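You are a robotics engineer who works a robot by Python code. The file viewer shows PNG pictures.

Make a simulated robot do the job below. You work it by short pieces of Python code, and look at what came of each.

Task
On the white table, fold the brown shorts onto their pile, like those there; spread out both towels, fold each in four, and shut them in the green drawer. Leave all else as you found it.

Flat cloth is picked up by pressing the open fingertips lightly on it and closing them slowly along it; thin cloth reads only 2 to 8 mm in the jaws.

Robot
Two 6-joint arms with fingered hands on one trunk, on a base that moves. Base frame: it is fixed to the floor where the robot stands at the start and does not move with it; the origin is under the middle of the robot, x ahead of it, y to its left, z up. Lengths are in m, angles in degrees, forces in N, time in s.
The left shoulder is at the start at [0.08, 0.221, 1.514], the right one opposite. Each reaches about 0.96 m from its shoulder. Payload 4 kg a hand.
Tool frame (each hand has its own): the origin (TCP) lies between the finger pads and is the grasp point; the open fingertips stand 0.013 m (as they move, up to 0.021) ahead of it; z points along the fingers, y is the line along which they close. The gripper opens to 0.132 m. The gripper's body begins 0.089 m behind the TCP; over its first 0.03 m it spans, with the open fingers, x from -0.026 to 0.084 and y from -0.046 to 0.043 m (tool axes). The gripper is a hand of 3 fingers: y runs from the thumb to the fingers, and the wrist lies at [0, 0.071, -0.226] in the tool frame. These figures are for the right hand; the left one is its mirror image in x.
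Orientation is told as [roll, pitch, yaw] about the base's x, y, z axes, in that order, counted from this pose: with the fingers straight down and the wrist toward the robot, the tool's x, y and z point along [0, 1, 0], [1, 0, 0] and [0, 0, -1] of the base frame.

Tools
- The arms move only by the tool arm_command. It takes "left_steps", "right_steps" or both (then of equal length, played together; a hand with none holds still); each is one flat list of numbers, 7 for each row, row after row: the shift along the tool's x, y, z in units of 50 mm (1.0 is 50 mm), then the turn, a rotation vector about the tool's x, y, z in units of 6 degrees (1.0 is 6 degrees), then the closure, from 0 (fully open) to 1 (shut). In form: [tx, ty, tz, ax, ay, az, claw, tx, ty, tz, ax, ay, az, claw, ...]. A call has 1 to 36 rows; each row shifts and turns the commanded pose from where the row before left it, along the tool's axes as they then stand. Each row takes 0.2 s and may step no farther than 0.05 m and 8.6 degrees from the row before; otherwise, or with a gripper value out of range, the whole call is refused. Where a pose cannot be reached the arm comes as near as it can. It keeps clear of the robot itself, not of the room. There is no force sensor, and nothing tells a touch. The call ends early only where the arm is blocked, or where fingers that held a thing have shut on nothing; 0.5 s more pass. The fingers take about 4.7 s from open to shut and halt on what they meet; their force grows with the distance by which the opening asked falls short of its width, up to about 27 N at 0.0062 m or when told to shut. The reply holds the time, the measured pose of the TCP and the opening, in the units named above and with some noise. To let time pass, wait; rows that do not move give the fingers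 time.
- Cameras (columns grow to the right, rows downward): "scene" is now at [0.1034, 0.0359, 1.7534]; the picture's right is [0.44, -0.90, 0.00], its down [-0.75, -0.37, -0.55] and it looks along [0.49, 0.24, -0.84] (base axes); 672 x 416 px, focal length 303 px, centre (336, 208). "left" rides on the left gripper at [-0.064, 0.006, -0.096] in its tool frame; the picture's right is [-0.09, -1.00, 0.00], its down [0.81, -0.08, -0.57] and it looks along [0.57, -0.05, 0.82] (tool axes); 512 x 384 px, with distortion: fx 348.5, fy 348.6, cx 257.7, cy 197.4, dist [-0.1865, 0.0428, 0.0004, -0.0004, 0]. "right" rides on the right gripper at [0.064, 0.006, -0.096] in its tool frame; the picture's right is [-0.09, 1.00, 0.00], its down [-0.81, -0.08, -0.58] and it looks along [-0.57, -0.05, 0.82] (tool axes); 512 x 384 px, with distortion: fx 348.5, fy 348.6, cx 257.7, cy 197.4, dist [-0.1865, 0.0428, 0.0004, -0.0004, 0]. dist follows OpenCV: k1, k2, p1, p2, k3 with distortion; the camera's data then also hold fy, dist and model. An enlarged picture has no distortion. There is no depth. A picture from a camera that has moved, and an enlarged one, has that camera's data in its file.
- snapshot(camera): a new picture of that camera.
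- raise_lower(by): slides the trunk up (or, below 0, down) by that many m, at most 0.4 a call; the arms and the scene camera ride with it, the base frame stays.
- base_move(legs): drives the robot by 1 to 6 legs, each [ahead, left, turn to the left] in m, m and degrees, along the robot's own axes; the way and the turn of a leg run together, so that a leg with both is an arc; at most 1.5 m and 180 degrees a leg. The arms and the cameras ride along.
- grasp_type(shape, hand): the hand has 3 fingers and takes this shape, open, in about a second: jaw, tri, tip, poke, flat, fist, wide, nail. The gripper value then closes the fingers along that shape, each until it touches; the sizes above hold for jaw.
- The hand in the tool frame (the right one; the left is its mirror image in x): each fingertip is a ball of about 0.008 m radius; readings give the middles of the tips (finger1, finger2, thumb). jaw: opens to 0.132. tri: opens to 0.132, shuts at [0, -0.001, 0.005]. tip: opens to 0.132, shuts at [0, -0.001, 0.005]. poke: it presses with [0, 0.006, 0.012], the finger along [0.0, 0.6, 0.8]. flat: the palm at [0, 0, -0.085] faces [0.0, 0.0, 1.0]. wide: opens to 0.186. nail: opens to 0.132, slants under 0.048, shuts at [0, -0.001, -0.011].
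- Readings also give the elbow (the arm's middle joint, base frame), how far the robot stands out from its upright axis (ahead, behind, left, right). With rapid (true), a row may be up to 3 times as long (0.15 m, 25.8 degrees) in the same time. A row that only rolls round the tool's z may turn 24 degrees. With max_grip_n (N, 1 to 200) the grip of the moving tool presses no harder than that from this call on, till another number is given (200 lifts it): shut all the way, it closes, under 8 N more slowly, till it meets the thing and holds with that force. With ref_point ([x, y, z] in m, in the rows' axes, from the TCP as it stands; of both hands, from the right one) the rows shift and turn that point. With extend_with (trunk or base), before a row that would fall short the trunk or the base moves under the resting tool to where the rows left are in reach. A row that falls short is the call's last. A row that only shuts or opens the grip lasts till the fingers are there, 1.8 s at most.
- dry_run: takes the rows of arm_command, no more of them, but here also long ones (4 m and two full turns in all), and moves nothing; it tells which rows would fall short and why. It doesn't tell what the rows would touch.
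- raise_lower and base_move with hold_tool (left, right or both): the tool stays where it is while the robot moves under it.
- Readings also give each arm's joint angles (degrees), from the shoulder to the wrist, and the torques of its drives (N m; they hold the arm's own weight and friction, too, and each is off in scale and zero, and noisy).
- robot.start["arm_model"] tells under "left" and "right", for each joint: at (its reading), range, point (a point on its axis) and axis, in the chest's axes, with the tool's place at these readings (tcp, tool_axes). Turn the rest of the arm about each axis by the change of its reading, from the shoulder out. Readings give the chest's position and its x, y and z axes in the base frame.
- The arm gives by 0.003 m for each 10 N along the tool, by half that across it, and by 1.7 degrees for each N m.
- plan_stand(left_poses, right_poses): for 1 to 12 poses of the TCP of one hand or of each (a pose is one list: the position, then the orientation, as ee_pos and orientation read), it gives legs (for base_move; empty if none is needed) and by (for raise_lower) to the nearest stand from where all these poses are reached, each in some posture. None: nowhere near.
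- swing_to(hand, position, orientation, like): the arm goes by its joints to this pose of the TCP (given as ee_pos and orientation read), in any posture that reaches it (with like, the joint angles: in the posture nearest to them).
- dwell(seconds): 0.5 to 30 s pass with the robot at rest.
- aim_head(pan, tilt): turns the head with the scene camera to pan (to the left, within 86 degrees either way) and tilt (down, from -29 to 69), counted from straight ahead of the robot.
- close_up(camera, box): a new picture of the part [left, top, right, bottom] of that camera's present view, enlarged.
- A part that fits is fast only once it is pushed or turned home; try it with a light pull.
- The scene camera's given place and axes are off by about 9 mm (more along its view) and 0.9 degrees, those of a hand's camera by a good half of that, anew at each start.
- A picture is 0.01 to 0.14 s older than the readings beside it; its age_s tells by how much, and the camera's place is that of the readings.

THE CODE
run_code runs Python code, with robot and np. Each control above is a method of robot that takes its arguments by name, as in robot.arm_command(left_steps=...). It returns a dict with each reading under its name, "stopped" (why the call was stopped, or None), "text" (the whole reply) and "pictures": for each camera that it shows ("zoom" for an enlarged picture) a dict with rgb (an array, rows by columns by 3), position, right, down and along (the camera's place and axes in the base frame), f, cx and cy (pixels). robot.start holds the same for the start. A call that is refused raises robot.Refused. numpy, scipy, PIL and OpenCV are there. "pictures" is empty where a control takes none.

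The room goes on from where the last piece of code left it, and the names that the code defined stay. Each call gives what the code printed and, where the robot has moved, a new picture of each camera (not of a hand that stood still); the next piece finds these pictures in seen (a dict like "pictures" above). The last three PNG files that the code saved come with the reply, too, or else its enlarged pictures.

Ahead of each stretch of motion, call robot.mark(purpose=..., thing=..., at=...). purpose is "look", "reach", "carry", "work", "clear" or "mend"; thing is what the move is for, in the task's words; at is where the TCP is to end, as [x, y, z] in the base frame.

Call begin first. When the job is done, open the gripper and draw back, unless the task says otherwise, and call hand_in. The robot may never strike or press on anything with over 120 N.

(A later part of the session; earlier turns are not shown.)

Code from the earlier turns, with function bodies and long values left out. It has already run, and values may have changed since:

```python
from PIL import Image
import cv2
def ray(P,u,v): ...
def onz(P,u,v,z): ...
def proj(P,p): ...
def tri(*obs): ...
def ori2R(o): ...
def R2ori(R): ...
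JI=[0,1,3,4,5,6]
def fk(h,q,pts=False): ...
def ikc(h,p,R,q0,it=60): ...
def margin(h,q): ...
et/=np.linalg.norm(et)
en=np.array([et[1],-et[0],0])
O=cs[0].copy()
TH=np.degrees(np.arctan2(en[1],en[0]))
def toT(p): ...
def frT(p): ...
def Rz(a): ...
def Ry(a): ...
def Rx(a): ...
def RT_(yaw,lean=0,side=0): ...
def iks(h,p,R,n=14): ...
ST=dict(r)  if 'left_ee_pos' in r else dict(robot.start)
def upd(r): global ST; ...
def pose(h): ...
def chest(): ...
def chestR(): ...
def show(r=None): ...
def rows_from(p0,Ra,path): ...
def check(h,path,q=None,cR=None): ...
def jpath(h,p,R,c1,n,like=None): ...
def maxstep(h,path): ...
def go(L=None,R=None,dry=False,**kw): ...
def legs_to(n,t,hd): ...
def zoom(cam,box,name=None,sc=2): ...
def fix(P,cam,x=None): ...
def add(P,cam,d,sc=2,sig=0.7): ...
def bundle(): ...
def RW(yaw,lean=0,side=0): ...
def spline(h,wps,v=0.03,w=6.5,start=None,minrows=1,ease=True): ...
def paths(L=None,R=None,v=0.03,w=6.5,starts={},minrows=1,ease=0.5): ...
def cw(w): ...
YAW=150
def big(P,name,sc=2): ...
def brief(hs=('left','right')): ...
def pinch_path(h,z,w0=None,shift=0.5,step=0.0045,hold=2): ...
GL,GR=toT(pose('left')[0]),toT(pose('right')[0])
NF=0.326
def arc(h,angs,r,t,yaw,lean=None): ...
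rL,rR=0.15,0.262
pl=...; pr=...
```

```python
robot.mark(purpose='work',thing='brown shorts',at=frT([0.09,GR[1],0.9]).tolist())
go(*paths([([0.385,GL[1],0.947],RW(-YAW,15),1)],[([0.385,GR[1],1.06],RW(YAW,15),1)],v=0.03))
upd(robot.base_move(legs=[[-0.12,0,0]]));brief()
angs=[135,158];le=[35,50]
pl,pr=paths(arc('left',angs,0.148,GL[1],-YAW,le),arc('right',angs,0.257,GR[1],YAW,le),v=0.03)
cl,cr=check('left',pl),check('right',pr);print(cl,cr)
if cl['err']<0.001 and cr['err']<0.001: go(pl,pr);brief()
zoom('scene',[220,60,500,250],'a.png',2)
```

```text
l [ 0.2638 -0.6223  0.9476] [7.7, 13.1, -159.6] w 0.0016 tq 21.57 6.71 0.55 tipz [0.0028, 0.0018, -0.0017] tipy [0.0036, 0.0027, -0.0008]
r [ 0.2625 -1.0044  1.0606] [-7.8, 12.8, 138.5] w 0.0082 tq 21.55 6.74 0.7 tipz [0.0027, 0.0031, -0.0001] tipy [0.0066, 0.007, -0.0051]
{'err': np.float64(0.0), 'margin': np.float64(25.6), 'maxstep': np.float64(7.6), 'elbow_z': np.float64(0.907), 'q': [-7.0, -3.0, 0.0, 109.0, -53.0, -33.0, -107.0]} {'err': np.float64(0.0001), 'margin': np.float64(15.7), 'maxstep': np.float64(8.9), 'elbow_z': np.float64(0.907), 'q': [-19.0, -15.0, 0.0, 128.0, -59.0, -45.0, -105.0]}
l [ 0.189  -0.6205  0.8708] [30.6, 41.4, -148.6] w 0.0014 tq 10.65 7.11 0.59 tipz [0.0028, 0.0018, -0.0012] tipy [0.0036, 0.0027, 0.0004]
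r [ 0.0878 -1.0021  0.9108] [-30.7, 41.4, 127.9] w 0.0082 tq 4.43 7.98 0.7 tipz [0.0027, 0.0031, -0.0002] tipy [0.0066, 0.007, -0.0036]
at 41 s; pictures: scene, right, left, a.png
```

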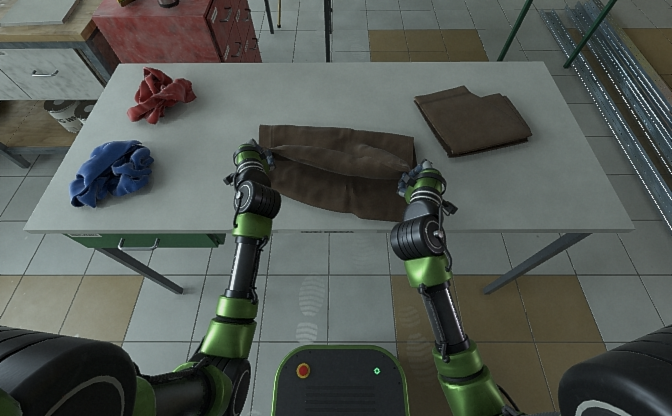

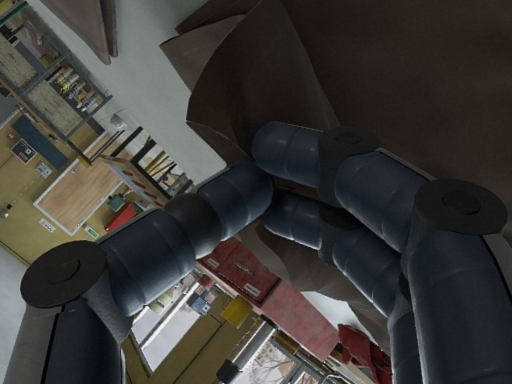

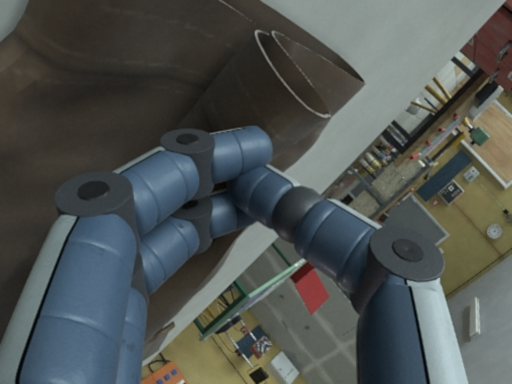

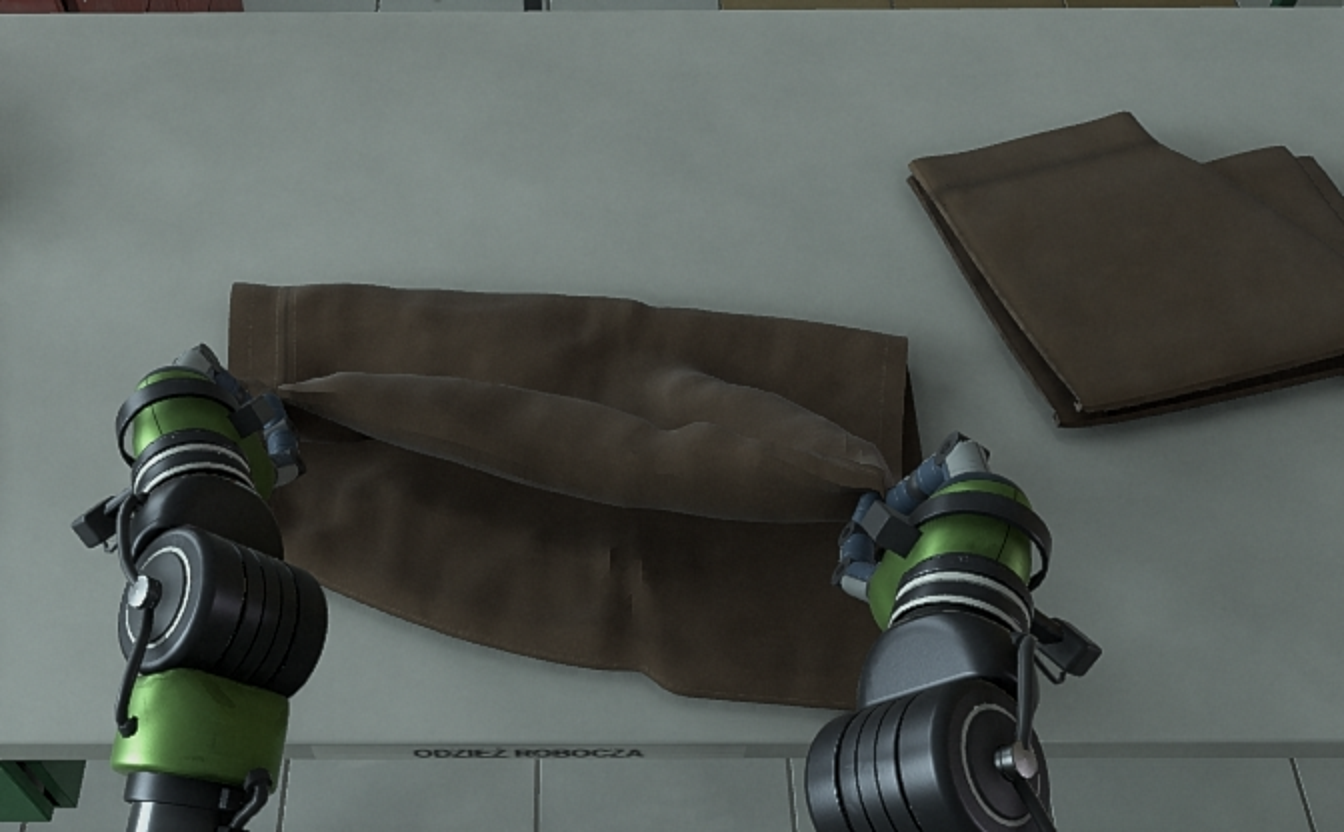

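```python
def meas(z,pts,h=0.81,sc=2,cam='scene'):
    Q=fix(z,cam);out=[toT(onz(Q,(u+.5)/sc-.5,(v+.5)/sc-.5,h)) for u,v in pts]
    for p,o in zip(pts,out): print(p,o)
    return out
def topview(P,n0=-0.05,n1=0.75,t0=0.05,t1=-1.65,h=0.81,res=0.001,name='top.png',grid=0.1,cam='scene',gain=1.0):
    Q=fix(P,cam);ns=np.arange(n1,n0,-res);ts=np.arange(t0,t1,-res)
    N,T=np.meshgrid(ns,ts,indexing='ij');W=O+N[...,None]*en+T[...,None]*et+np.array([0,0,h])
    q=W-Q['position'];zz=q@Q['along'];u=Q['cx']+Q['f']*(q@Q['right'])/zz;v=Q['cy']+Q['f']*(q@Q['down'])/zz
    im=cv2.remap(np.ascontiguousarray(P['rgb']),u.astype('f4'),v.astype('f4'),cv2.INTER_CUBIC)
    im=np.clip(im*float(gain),0,255).astype('u1');ov=im.copy()
    if grid:
        for n in np.arange(np.ceil(n0/grid)*grid,n1,grid):
            y=int(round((n1-n)/res));cv2.line(ov,(0,y),(im.shape[1],y),(255,255,0),1);cv2.putText(im,f'{n:.2f}',(2,y-2),0,0.45,(255,255,0),1);cv2.putText(ov,f'{n:.2f}',(2,y-2),0,0.45,(255,255,0),1)
        for t in np.arange(np.ceil(t1/grid)*grid,t0,grid):
            x=int(round((t0-t)/res));cv2.line(ov,(x,0),(x,im.shape[0]),(255,255,0),1);cv2.putText(im,f'{t:.2f}',(x+2,12),0,0.45,(255,255,0),1);cv2.putText(ov,f'{t:.2f}',(x+2,12),0,0.45,(255,255,0),1)
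        im=cv2.addWeighted(im,0.75,ov,0.25,0)
    if name: Image.fromarray(im).save(name)
    return im
def boxfor(n0,n1,t0,t1,h=0.81,P=None):
    Q=fix(P or robot.snapshot(camera='scene')['pictures']['scene'],'scene')
    uv=np.array([proj(Q,frT([n,t,h])) for n in(n0,n1) for t in(t0,t1)])
    return [int(max(0,uv[:,0].min())),int(max(0,uv[:,1].min())),int(min(672,uv[:,0].max()+1)),int(min(416,uv[:,1].max()+1))]
def top(n0,n1,t0,t1,h=0.81,name='top.png',res=None,raw=None,grid=0.05,gain=1.4):
    z=zoom('scene',boxfor(n0,n1,t0,t1,h),raw);res=res or max((t0-t1)/1200,(n1-n0)/900)
    topview(z,n0,n1,t0,t1,h,res,name,grid,gain=gain);return z
z=top(-0.05,0.6,-0.5,-1.5)
```

```text
at 41 s; pictures: top.png
```

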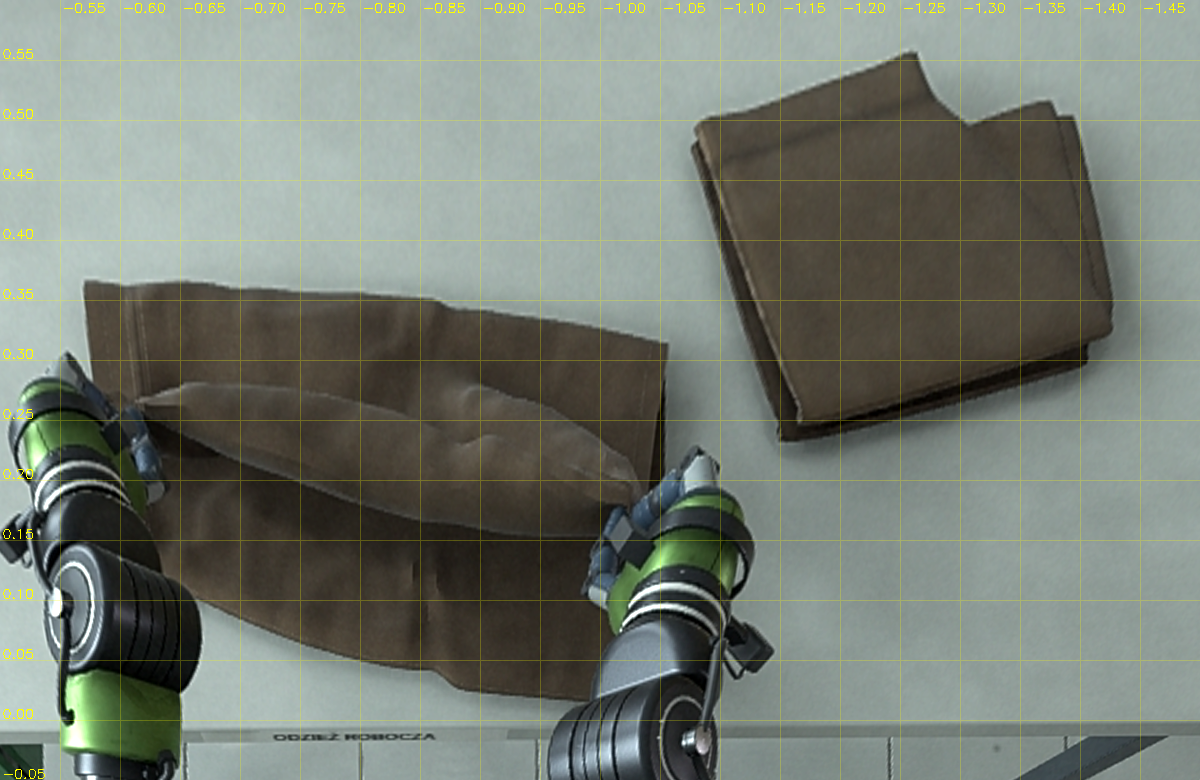

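```python
pl,pr=paths([([0.152,GL[1],0.85],RW(-YAW,60),1)],[([0.048,GR[1],0.852],RW(YAW,60),1)],v=0.018,w=3)
cl,cr=check('left',pl),check('right',pr);print(cl,cr)
if cl['err']<0.001 and cr['err']<0.001: go(pl,pr);brief()
z=top(-0.05,0.45,-0.5,-1.2,raw='a.png')
```

```text
{'err': np.float64(0.0), 'margin': np.float64(38.2), 'maxstep': np.float64(10.1), 'elbow_z': np.float64(0.907), 'q': [-8.0, -11.0, 0.0, 107.0, -90.0, -27.0, -68.0]} {'err': np.float64(0.0), 'margin': np.float64(20.3), 'maxstep': np.float64(10.9), 'elbow_z': np.float64(0.913), 'q': [-23.0, -25.0, 0.0, 119.0, -94.0, -42.0, -64.0]}
l [ 0.152  -0.6202  0.8501] [40.9, 48.7, -141.1] w 0.0006 tq 6.72 7.1 -0.13 tipz [0.0028, 0.0018, -0.0012] tipy [0.0036, 0.0027, 0.0004]
r [ 0.0479 -1.003   0.852 ] [-41.3, 48.7, 119.9] w 0.0082 tq 1.27 7.9 -0.15 tipz [0.0027, 0.0031, -0.0002] tipy [0.0066, 0.007, -0.0036]
at 43 s; pictures: scene, right, left, a.png, top.png
```

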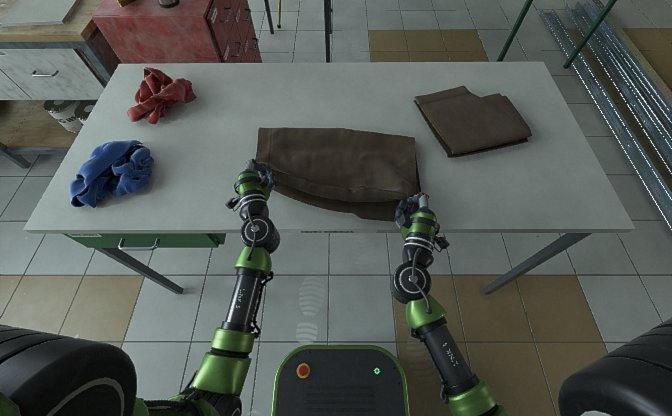

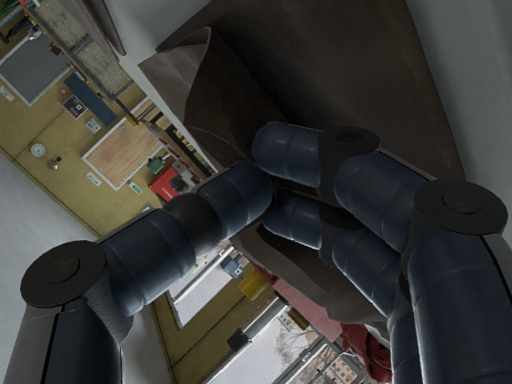

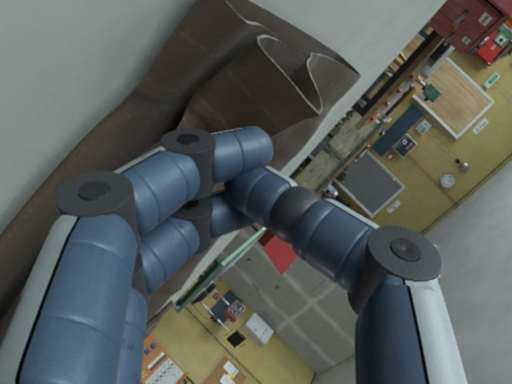

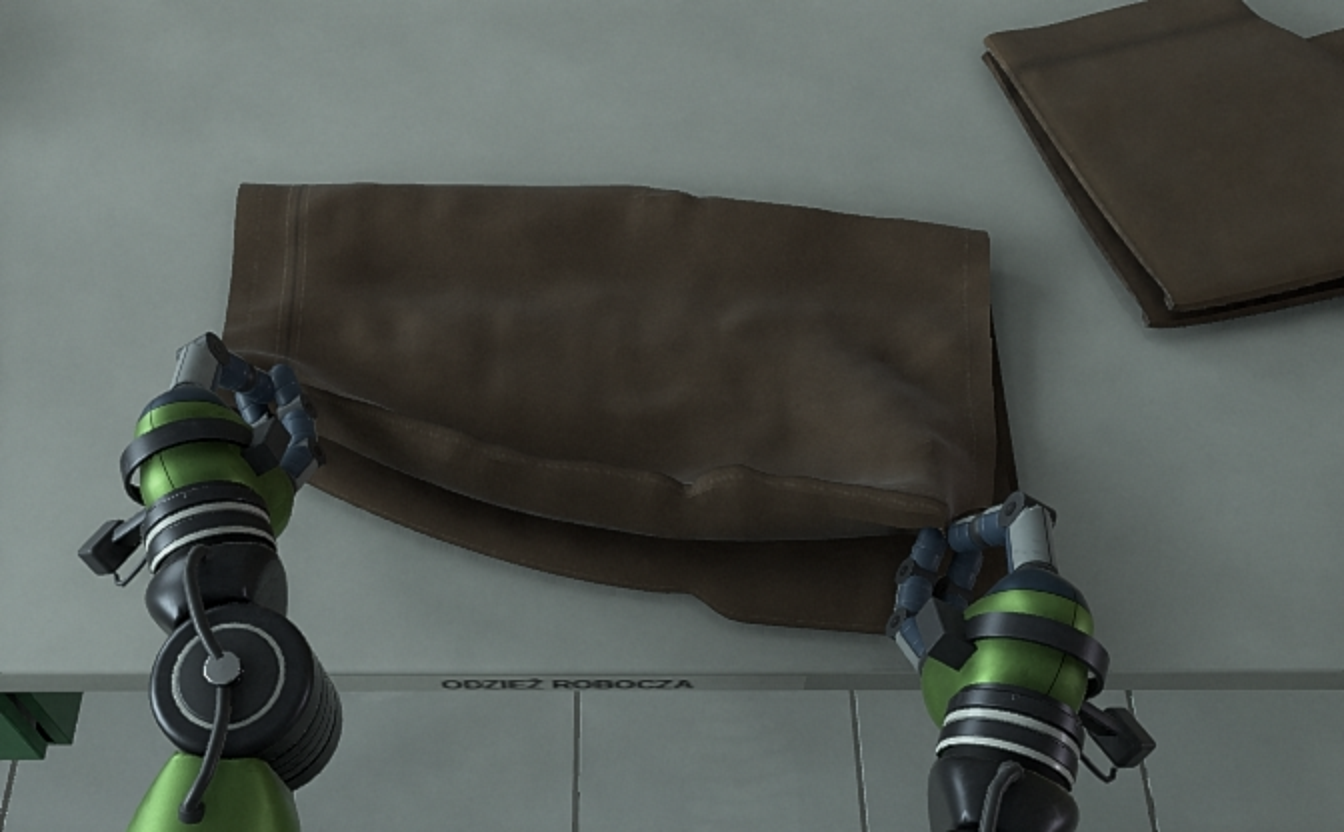

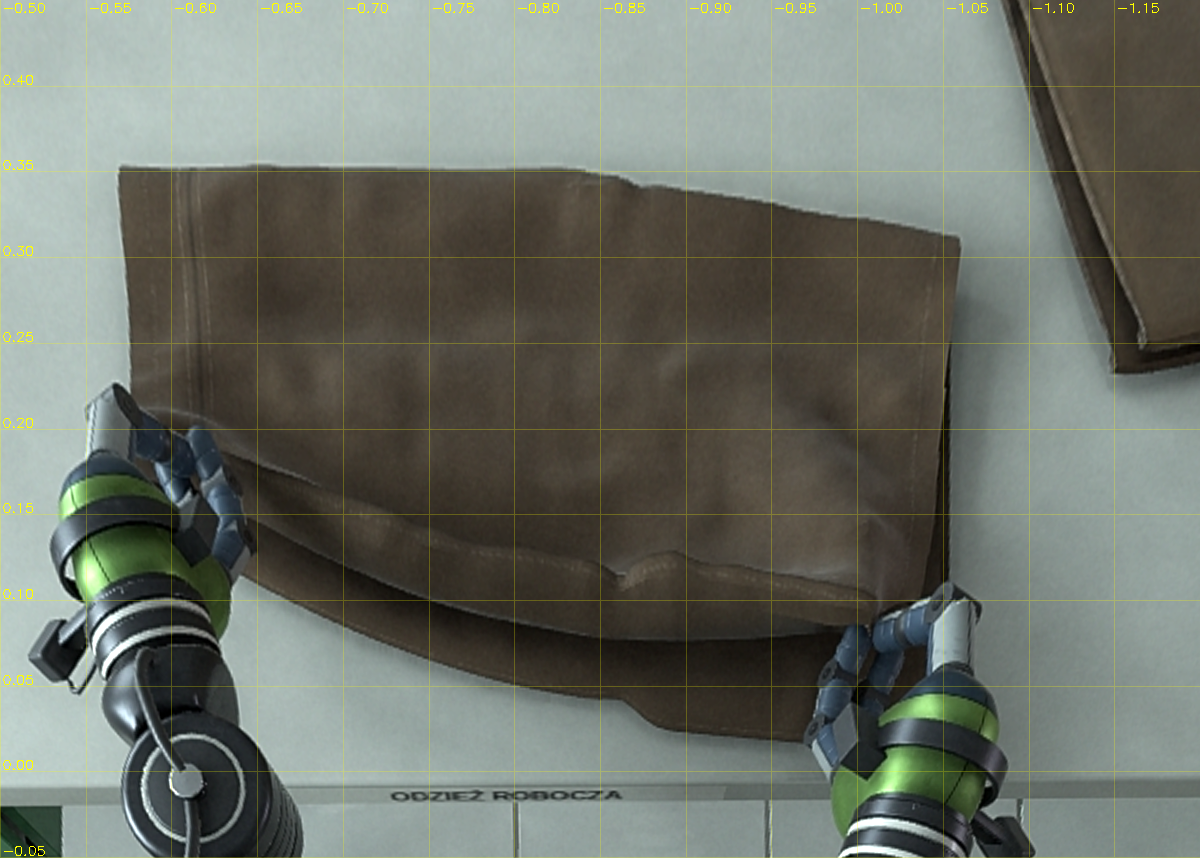

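```python
robot.mark(purpose='clear',thing='brown shorts',at=frT([-0.01,GR[1]-0.02,0.93]).tolist())
pl,pr=paths([([0.145,GL[1],0.848],RW(-YAW,60),cw(.022)),([0.135,GL[1],0.856],RW(-YAW,60),cw(.045)),([0.08,GL[1]+0.03,0.92],RW(-YAW,55),cw(.06))],
            [([0.043,GR[1],0.85],RW(YAW,60),cw(.022)),([0.033,GR[1],0.858],RW(YAW,60),cw(.045)),([0.0,GR[1]-0.04,0.92],RW(YAW,55),cw(.06))],v=0.025,ease=0.2)
cl,cr=check('left',pl),check('right',pr);print(len(pl),cl,cr)
if cl['err']<0.001 and cr['err']<0.001: go(pl,pr);brief()
z=top(-0.05,0.45,-0.5,-1.2,raw='a.png')
```

```text
13 {'err': np.float64(0.0), 'margin': np.float64(17.4), 'maxstep': np.float64(10.2), 'elbow_z': np.float64(0.908), 'q': [-3.0, -20.0, 0.0, 130.0, -51.0, -29.0, -109.0]} {'err': np.float64(0.0001), 'margin': np.float64(9.3), 'maxstep': np.float64(7.2), 'elbow_z': np.float64(0.927), 'q': [-16.0, -33.0, 0.0, 138.0, -71.0, -37.0, -90.0]}
l [ 0.0796 -0.59    0.9195] [35.8, 45.4, -145.3] w 0.0592 tq 3.77 7.45 0.63 tipz [0.0051, 0.0057, 0.0041] tipy [0.0376, 0.0381, -0.0389]
r [ 0.0006 -1.0428  0.9194] [-35.3, 45.3, 124.6] w 0.0588 tq -0.86 8.33 0.35 tipz [0.0049, 0.0061, 0.0038] tipy [0.0376, 0.0364, -0.0387]
at 47 s; pictures: scene, right, left, a.png, top.png
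```

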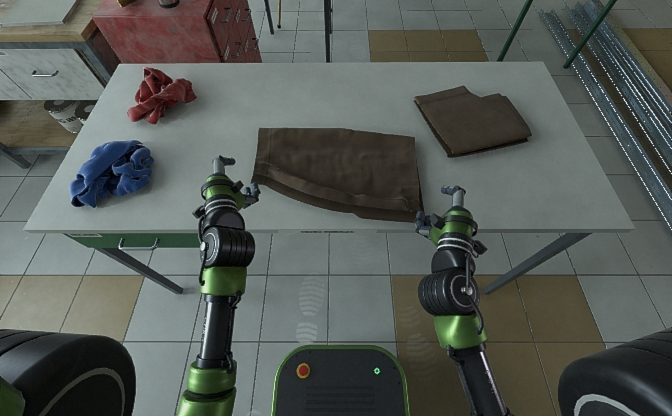

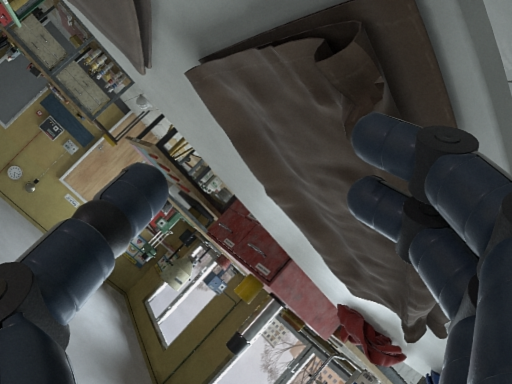

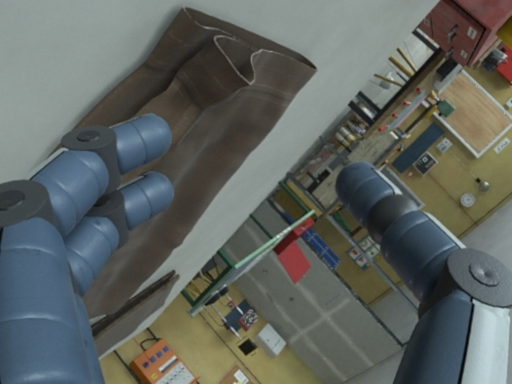

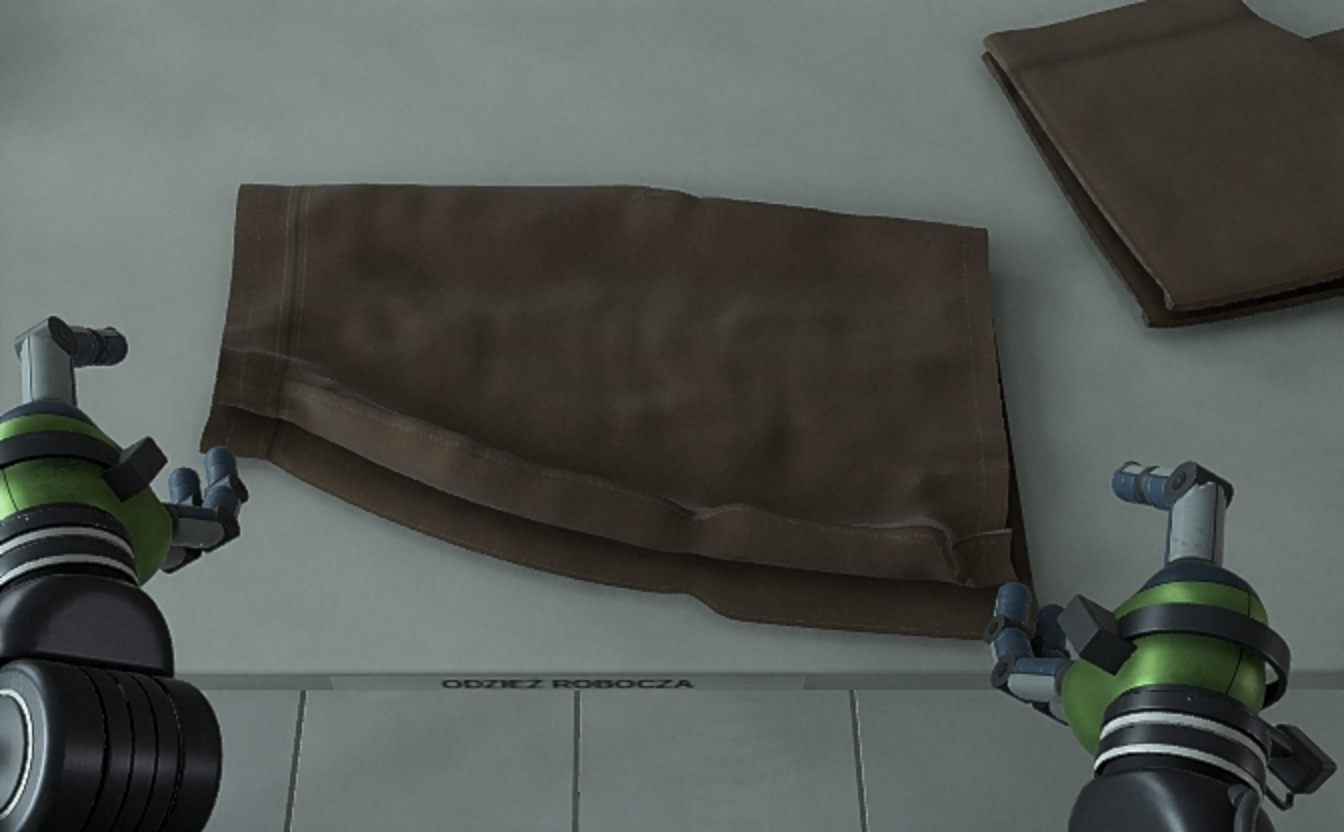

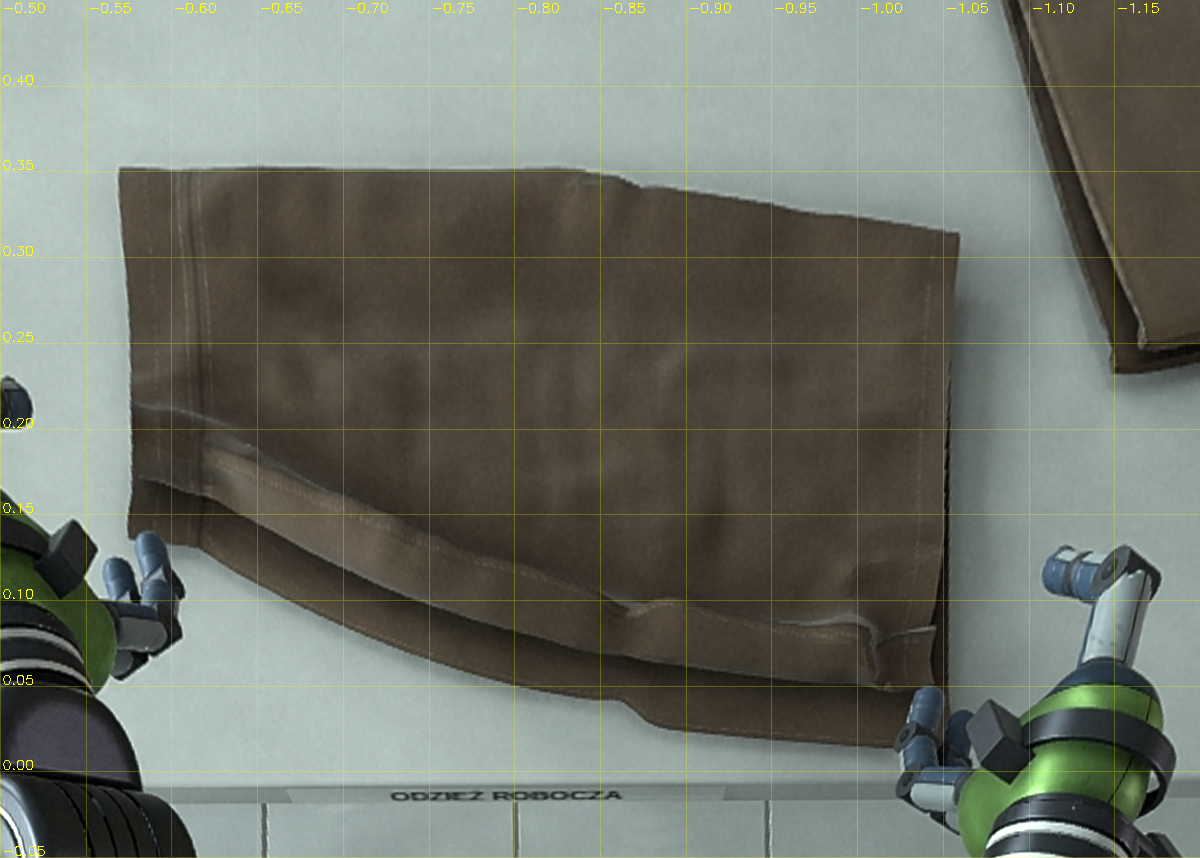

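```python
ZL5=zoom('left',[140,0,340,150],'a.png',2);ZR5=zoom('right',[260,0,460,150],'b.png',2);Z5=zoom('scene',[350,165,440,230],'c.png',2)
```

```text
at 47 s; pictures: a.png, b.png, c.png
```

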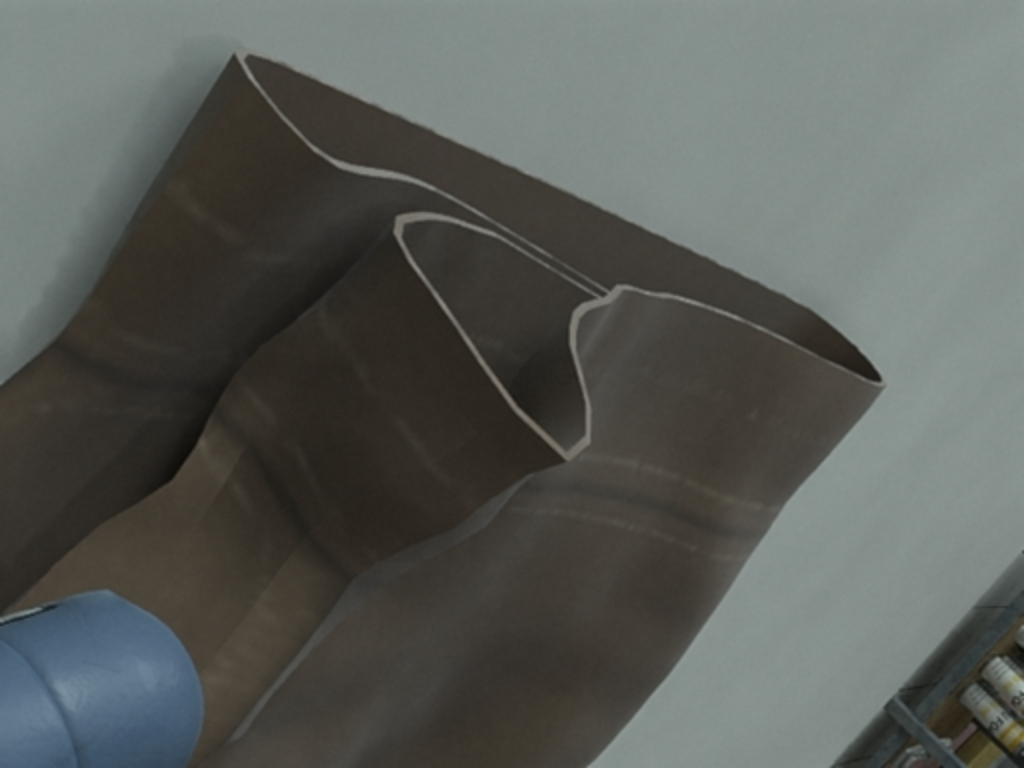

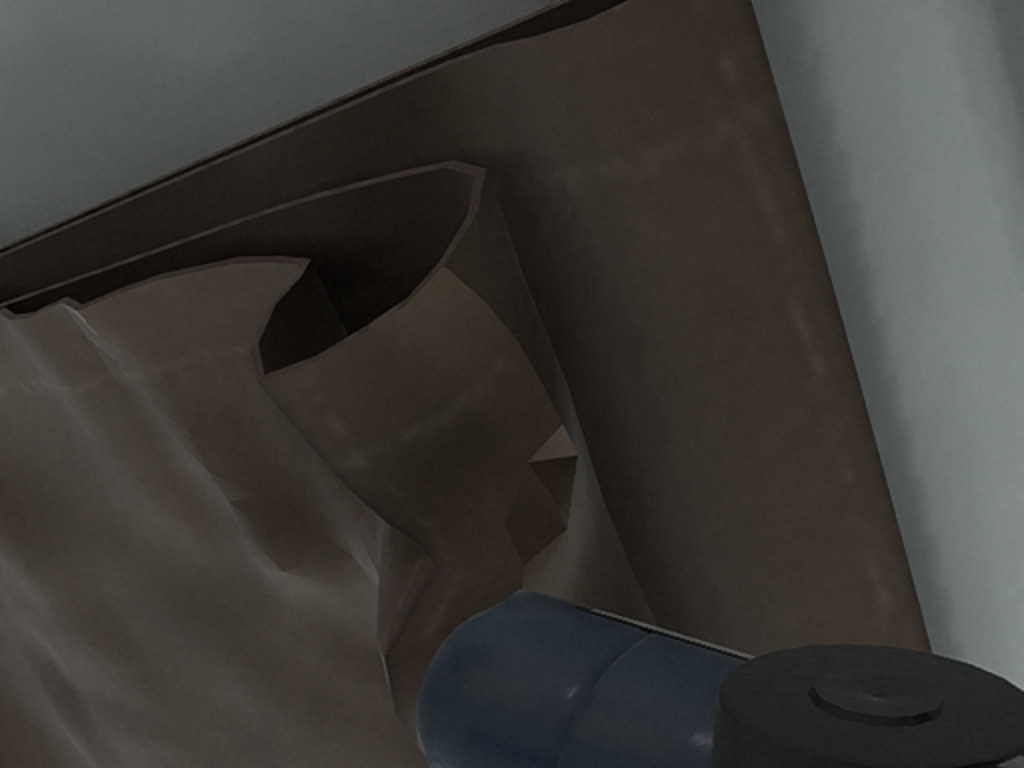

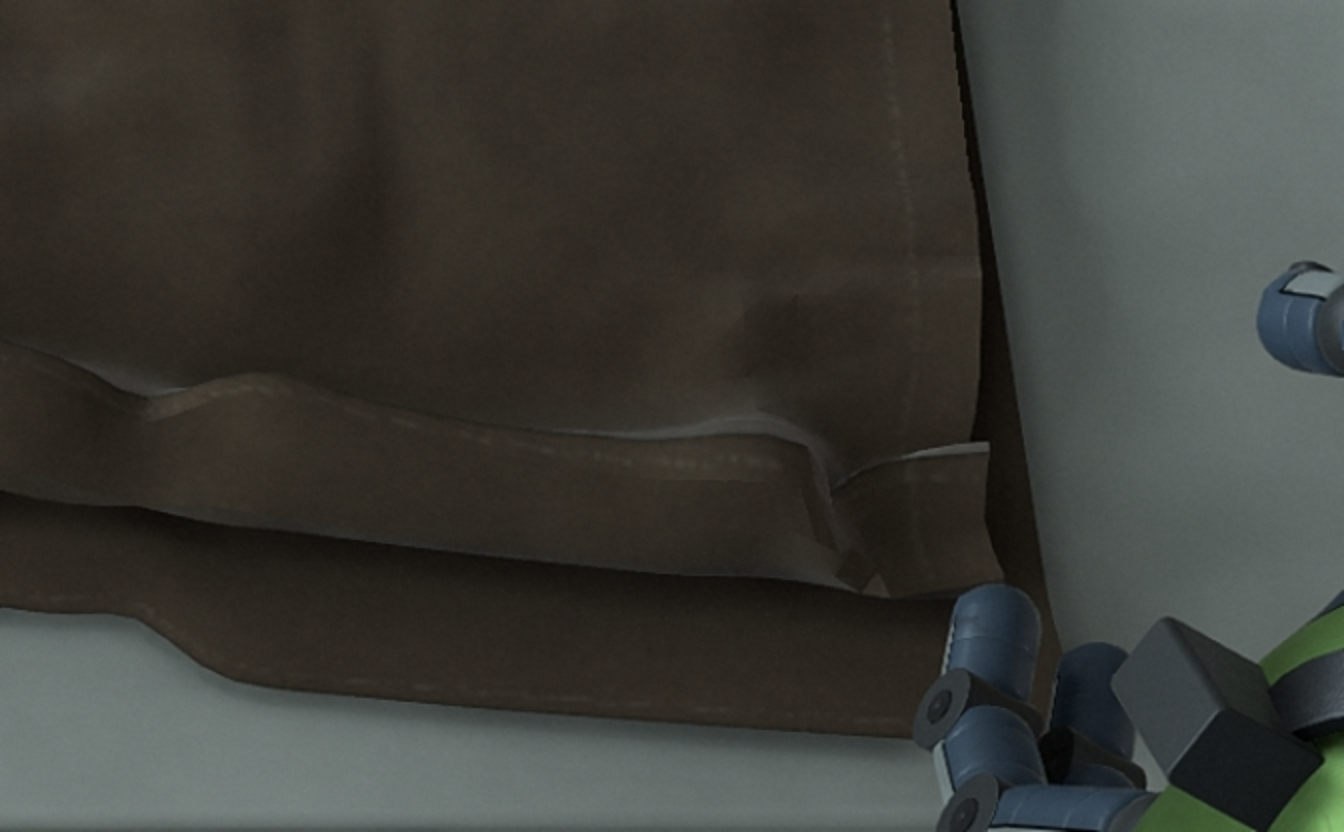

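```python
def T3(*obs):
    p,e=tri(*[(fix(P,c),(u+.5)/2-.5,(v+.5)/2-.5) for P,c,u,v in obs]);print(toT(p),np.round(e,4));return toT(p)
T3((ZR5,'right',265,377),(Z5,'scene',988,443));T3((ZR5,'right',485,168),(Z5,'scene',1003,578))
T3((ZL5,'left',570,458),(z,'scene',222,346));T3((ZL5,'left',398,220),(z,'scene',213,404));T3((ZL5,'left',238,53),(z,'scene',200,450));T3((ZL5,'left',884,384),(z,'scene',241,184))
zs=0.834
pl,pr=paths([([0.15,-0.65,0.905],RW(-120,25),0.1),([0.185,-0.68,0.87],RW(-118,15),0),([0.182,-0.68,zs],RW(-118,15),0)],
            [([0.075,-0.97,0.905],RW(100,25),0.1),([0.113,-0.943,0.87],RW(82,15),0),([0.11,-0.943,zs],RW(82,15),0)],v=0.025)
go(pl,pr,dry=True)
print(check('left',pl+[(frT([0.09,-0.68,zs]),RW(-118,15),0)]),check('right',pr+[(frT([0.02,-0.943,zs]),RW(82,15),0)]))
```

```text
[ 0.0678 -1.037   0.8335] [0.002 0.002]
[ 0.0489 -1.0432  0.8085] [0.0029 0.0029]
[ 0.1804 -0.5933  0.8499] [0.0028 0.0028]
[ 0.1625 -0.5824  0.8184] [0.0022 0.0022]
[ 0.1375 -0.5752  0.8062] [0.0024 0.0024]
[ 0.3346 -0.5772  0.8265] [0.0013 0.0013]
left 19 {'err': np.float64(0.0002), 'margin': np.float64(17.2), 'maxstep': np.float64(5.6), 'elbow_z': np.float64(0.907), 'q': [-15.0, 20.0, 0.0, 93.0, -43.0, -88.0, -106.0]} [0.018 4.097]
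right 19 {'err': np.float64(0.033), 'margin': np.float64(0.0), 'maxstep': np.float64(6.6), 'elbow_z': np.float64(0.907), 'q': [-22.0, 18.0, 0.0, 97.0, -45.0, -115.0, -75.0]} [0.018 5.586]
right hand would fall short: row 15, 16 (row 15: joint 5 at its end (1 is at the shoulder); short by 0.012 m and 4.0 degrees; the last pose is in reach with the trunk moved by 0.05 m; with extend_with the robot looks for a place from which the rows are in reach)
left fingertips at the last pose, as now bent (base frame): [[0.801, -0.029, 0.822], [0.819, -0.044, 0.827], [0.856, 0.024, 0.835]]
right fingertips at the last pose, as now bent (base frame): [[0.715, -0.212, 0.828], [0.737, -0.22, 0.833], [0.702, -0.288, 0.829]]
{'err': np.float64(0.0002), 'margin': np.float64(17.2), 'maxstep': np.float64(17.5), 'elbow_z': np.float64(0.907), 'q': [-19.0, 7.0, 0.0, 111.0, -44.0, -94.0, -107.0]} {'err': np.float64(0.0555), 'margin': np.float64(0.0), 'maxstep': np.float64(16.1), 'elbow_z': np.float64(0.907), 'q': [-27.0, 7.0, 0.0, 113.0, -48.0, -115.0, -76.0]}
at 47 s; pictures: scene
```

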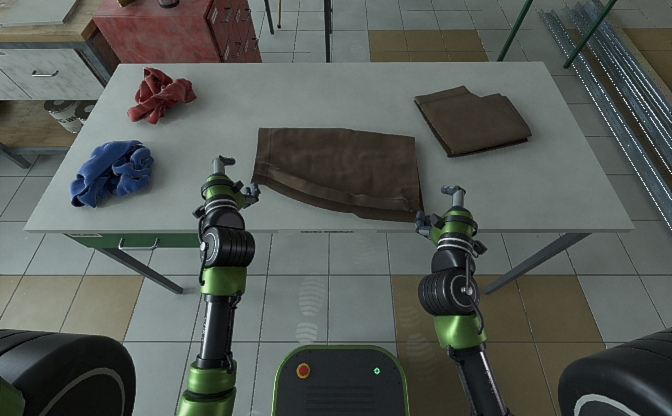

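```python
def RY(yaw,ty=0,tx=0):  # vertical at this yaw, then turned about the tool's own y and x
    return RW(yaw)@Ry(ty)@Rx(tx)
print(toT(O+RY(90,28)[:,2]),toT(O+RY(90,-28)[:,2]),toT(O+RY(-118,20)[:,2]))
def tiltY(yaw,lean):
    a=RY(yaw,lean);return a if a[:,2]@en>0 else RY(yaw,-lean)
RL_,RR_=tiltY(-116,20),tiltY(86,30)
L=[([0.15,-0.65,0.905],RW(-120,25),0.12),([0.195,-0.68,0.872],RL_,0),([0.19,-0.68,0.831],RL_,0),([0.17,-0.678,0.829],RL_,0),([0.095,-0.67,0.829],RL_,0),([0.07,-0.665,0.88],RL_,0)]
R_=[([0.075,-0.97,0.905],RW(100,35),0.12),([0.125,-0.945,0.872],RR_,0),([0.12,-0.945,0.83],RR_,0),([0.10,-0.945,0.828],RR_,0),([0.015,-0.945,0.828],RR_,0),([0.0,-0.945,0.88],tiltY(100,35),0)]
pl,pr=paths(L,R_,v=0.018,ease=0.2)
cl,cr=check('left',pl),check('right',pr);print(len(pl),cl,cr)
if cl['err']<0.001 and cr['err']<0.001:
    robot.mark(purpose='work',thing='brown shorts',at=frT([0.0,-0.945,0.88]).tolist())
    go(pl,pr);brief()
    z=top(-0.05,0.45,-0.5,-1.2,raw='a.png')
```

```text
[-0.4695  0.     -0.8829] [ 0.4695 -0.     -0.8829] [ 0.302  -0.1606 -0.9397]
27 {'err': np.float64(0.0002), 'margin': np.float64(17.1), 'maxstep': np.float64(6.1), 'elbow_z': np.float64(0.907), 'q': [-13.0, 5.0, 0.0, 123.0, -35.0, -97.0, -110.0]} {'err': np.float64(0.0002), 'margin': np.float64(3.7), 'maxstep': np.float64(7.7), 'elbow_z': np.float64(0.907), 'q': [-33.0, -8.0, 0.0, 132.0, -51.0, -103.0, -76.0]}
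l [ 0.0701 -0.6649  0.8794] [19.7, -0.1, -126.6] w 0.132 tq 12.16 6.08 0.28 tipz [0.0064, 0.0051, 0.0041] tipy [0.0737, 0.0743, -0.0743]
r [ 0.0002 -0.9449  0.8804] [-35.0, 0.0, 89.2] w 0.132 tq 6.25 7.28 0.49 tipz [0.0047, 0.0063, 0.0041] tipy [0.0745, 0.074, -0.0765]
at 53 s; pictures: scene, right, left, a.png, top.png
```

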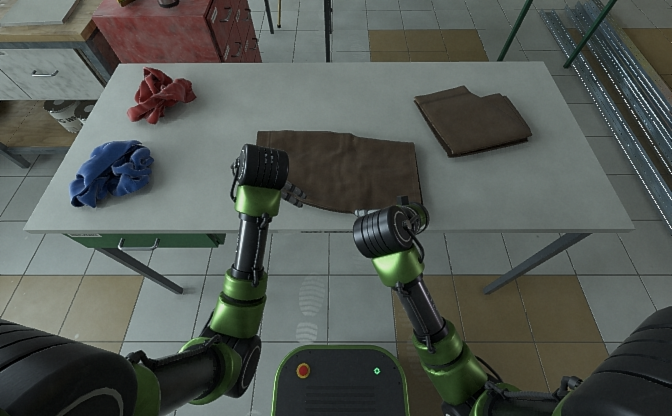

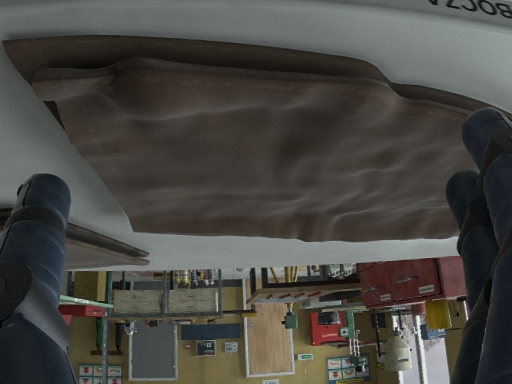

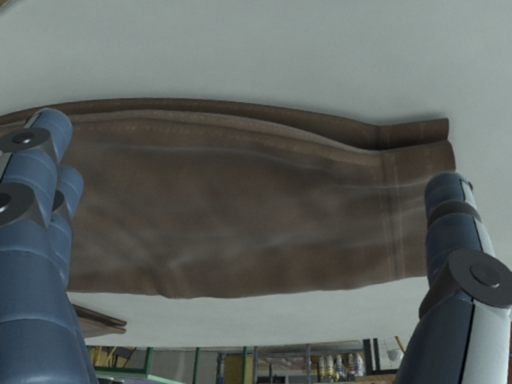

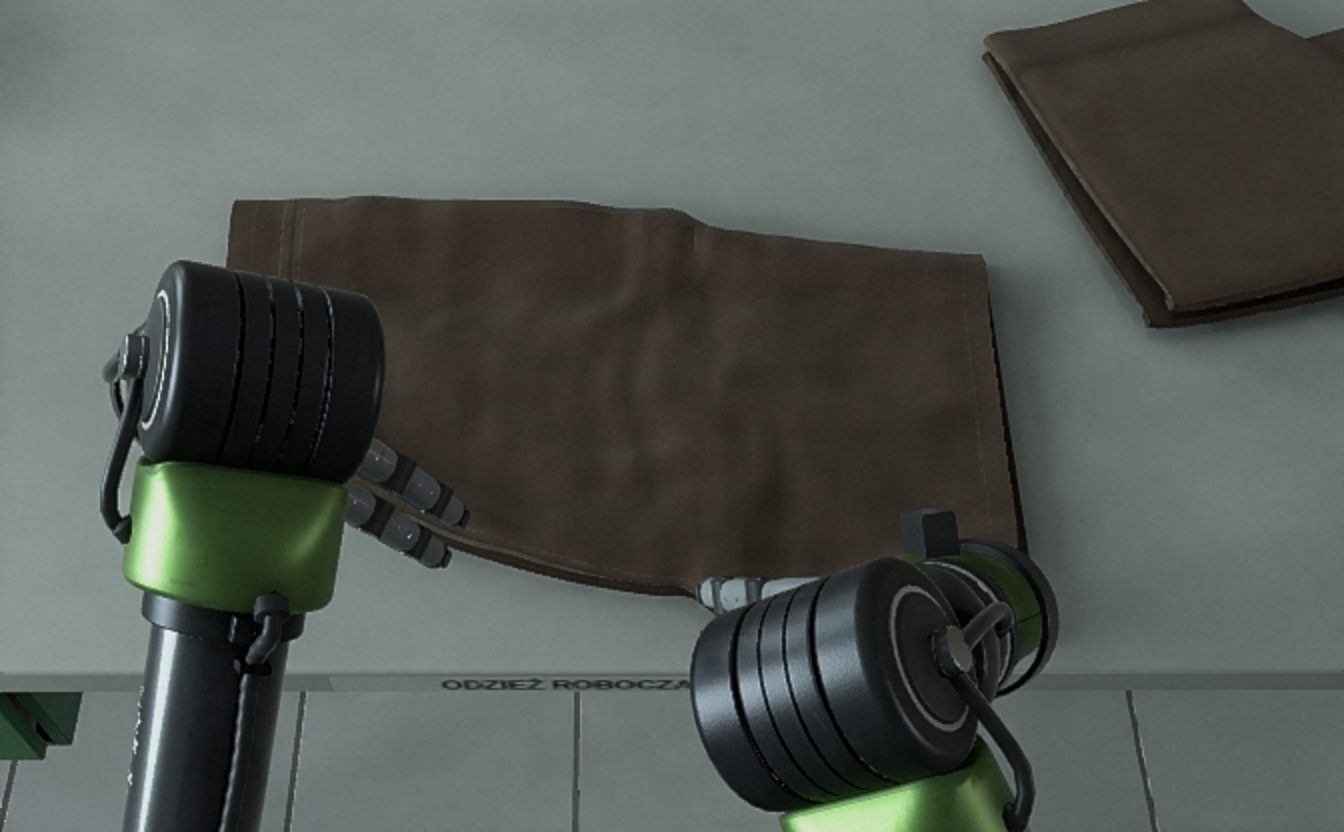

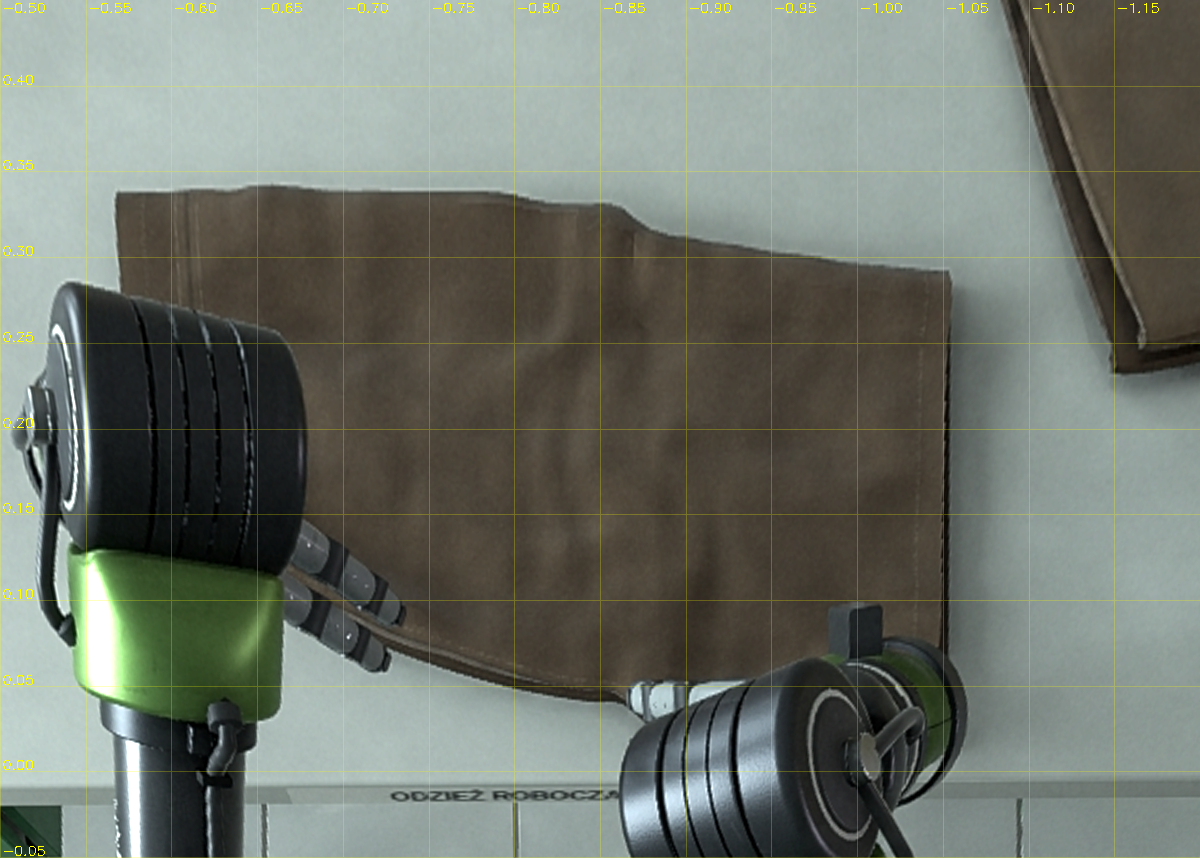

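```python
def standc(n,t,zc,hd=None):
    hd=TH if hd is None else hd
    return frT([n+0.005,t,zc]),Rz(hd)
def chk(h,wps,stand,q0):
    c,A=stand;q=np.array(q0,float);out=[]
    for p,R in wps:
        q,e=ikc(h,A.T@(frT(p)-c),A.T@R,q,150);out.append(f"{'ok' if e<1e-3 else 'XX'}{margin(h,q):.0f}")
    return ' '.join(out)+' '+str(np.round(q[JI]))
qR=ST['right_joint angles'];qL=ST['left_joint angles']
f2=[([0.23,-0.6,0.87],RW(90)),([0.23,-0.6,0.815],RW(90)),([0.23,-0.68,0.96],RW(90)),([0.23,-0.81,1.0],RW(90,0,20)),([0.23,-0.95,0.95],RW(90,0,40)),([0.23,-1.03,0.86],RW(90,0,55))]
print(toT(O+RW(90,0,55)[:,2]))
tr=[([0.19,-0.82,0.9],RW(-90,0,-20)),([0.19,-0.82,0.82],RW(-90,0,-20)),([0.19,-0.82,0.82],RW(-90)),([0.19,-0.92,1.1],RW(-90,0,-35))]
for n_,t_,zc in [(-0.28,-0.75,1.36),(-0.28,-0.75,1.42),(-0.25,-0.68,1.40),(-0.28,-0.82,1.42),(-0.25,-0.75,1.46)]:
    s=standc(n_,t_,zc);print(n_,t_,zc,'R',chk('right',f2,s,qR),'| L',chk('left',tr,s,qL))
lay=[([0.5,-1.22,1.08],RW(16,35)),([0.4,-1.25,1.0],RW(16,45)),([0.29,-1.28,0.87],RW(16,55))]
for n_,t_,zc in [(-0.28,-1.2,1.42),(-0.22,-1.2,1.42),(-0.25,-1.25,1.36)]:
    print(n_,t_,zc,chk('left',lay,standc(n_,t_,zc),[0,40,0,60,0,-90,0]))
```

```text
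[-0.      0.8192 -0.5736]
-0.28 -0.75 1.36 R XX0 ok1 XX0 XX0 XX0 ok6 [  25.   15.   88.   14. -109. -111.] | L XX0 ok0 XX0 XX0 [ -40.   39.  109.   -8. -115.  -57.]
-0.28 -0.75 1.42 R ok2 XX11 XX0 XX0 ok0 ok16 [  25.   14.   79.   14.  -99. -114.] | L XX0 ok9 ok1 XX0 [ -40.   32.  105.   -6. -115.  -55.]
-0.25 -0.68 1.4 R XX0 XX0 XX0 XX0 XX0 ok11 [  34.   16.   80.   13. -104. -122.] | L XX0 ok5 XX0 XX0 [ -47.   37.  100.   -5. -115.  -46.]
-0.28 -0.82 1.42 R XX8 XX12 XX0 XX0 ok0 ok16 [  17.   10.   84.   14.  -99. -105.] | L XX0 ok10 ok1 XX0 [ -33.   27.  115.   -7. -115.  -63.]
-0.25 -0.75 1.46 R ok5 XX6 XX0 XX0 XX0 XX0 [  2. 124.   2. -68. -84. 172.] | L ok1 ok14 ok4 XX0 [ -42.   25.  107.   -5. -115.  -52.]
-0.28 -1.2 1.42 ok7 ok13 ok38 [-39.   9.  87.  -2. -77.  50.]
-0.22 -1.2 1.42 XX0 ok8 ok36 [-45.   2.  95.  -4. -79.  56.]
-0.25 -1.25 1.36 XX0 XX0 ok26 [-36.   2. 106.  -1. -89.  47.]
at 53 s; pictures: none, as the robot has not moved
```

```python
import itertools,time
def score(h,wps,stand,q0):
    c,A=stand;q=np.array(q0,float);m=99
    for p,R in wps:
        q,e=ikc(h,A.T@(frT(p)-c),A.T@R,q,40)
        if e>1e-3: return -1
        m=min(m,margin(h,q),(q[3]-15)*0.5)
    return m
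res=[];t0=time.time()
for yaw,q0 in((90,[0,30,0,80,-40,-90,-80]),(-90,[0,30,0,80,40,-90,80])):
  for lean in (0,15):
    f2=[([0.23,-0.6,0.815],RW(yaw,lean)),([0.23,-0.6,0.87],RW(yaw,lean)),([0.23,-0.68,0.95],RW(yaw,lean)),([0.23,-0.81,0.99],RW(yaw,lean,15)),([0.23,-0.95,0.94],RW(yaw,lean,35)),([0.23,-1.03,0.86],RW(yaw,lean,50))]
    for n_,t_,zc in itertools.product((-0.42,-0.36,-0.3,-0.24),(-0.55,-0.65,-0.75,-0.85,-0.95),(1.29,1.36,1.43)):
        s=score('right',f2,standc(n_,t_,zc),q0)
        if s>0: res.append((round(s,1),yaw,lean,n_,t_,zc))
print(time.time()-t0)
for r_ in sorted(res,reverse=True)[:25]: print(r_)
```

```text
3.2259092330932617
(np.float64(21.0), -90, 15, -0.24, -0.95, 1.29)
(np.float64(17.1), -90, 15, -0.24, -0.95, 1.36)
(np.float64(16.7), -90, 15, -0.3, -0.95, 1.29)
(np.float64(15.9), -90, 15, -0.36, -0.85, 1.29)
(np.float64(15.6), -90, 15, -0.36, -0.85, 1.36)
(np.float64(14.1), -90, 0, -0.24, -0.95, 1.29)
(np.float64(13.2), -90, 15, -0.3, -0.85, 1.29)
(np.float64(13.1), -90, 15, -0.42, -0.85, 1.29)
(np.float64(12.9), -90, 15, -0.3, -0.85, 1.43)
(np.float64(12.8), -90, 15, -0.3, -0.85, 1.36)
(np.float64(9.6), -90, 15, -0.24, -0.85, 1.29)
(np.float64(9.2), -90, 15, -0.24, -0.85, 1.43)
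(np.float64(9.1), -90, 15, -0.24, -0.85, 1.36)
(np.float64(8.6), -90, 15, -0.42, -0.75, 1.36)
(np.float64(8.5), -90, 15, -0.42, -0.75, 1.29)
(np.float64(8.5), -90, 0, -0.24, -0.95, 1.36)
(np.float64(8.0), 90, 15, -0.36, -0.55, 1.43)
(np.float64(6.7), -90, 15, -0.36, -0.75, 1.43)
(np.float64(6.2), -90, 15, -0.3, -0.95, 1.36)
(np.float64(5.9), -90, 0, -0.36, -0.85, 1.29)
(np.float64(5.5), -90, 15, -0.36, -0.75, 1.36)
(np.float64(5.5), -90, 15, -0.36, -0.75, 1.29)
(np.float64(5.1), 90, 15, -0.42, -0.55, 1.36)
(np.float64(4.6), -90, 0, -0.3, -0.85, 1.43)
(np.float64(4.4), -90, 0, -0.3, -0.95, 1.29)
at 53 s; pictures: none, as the robot has not moved
```

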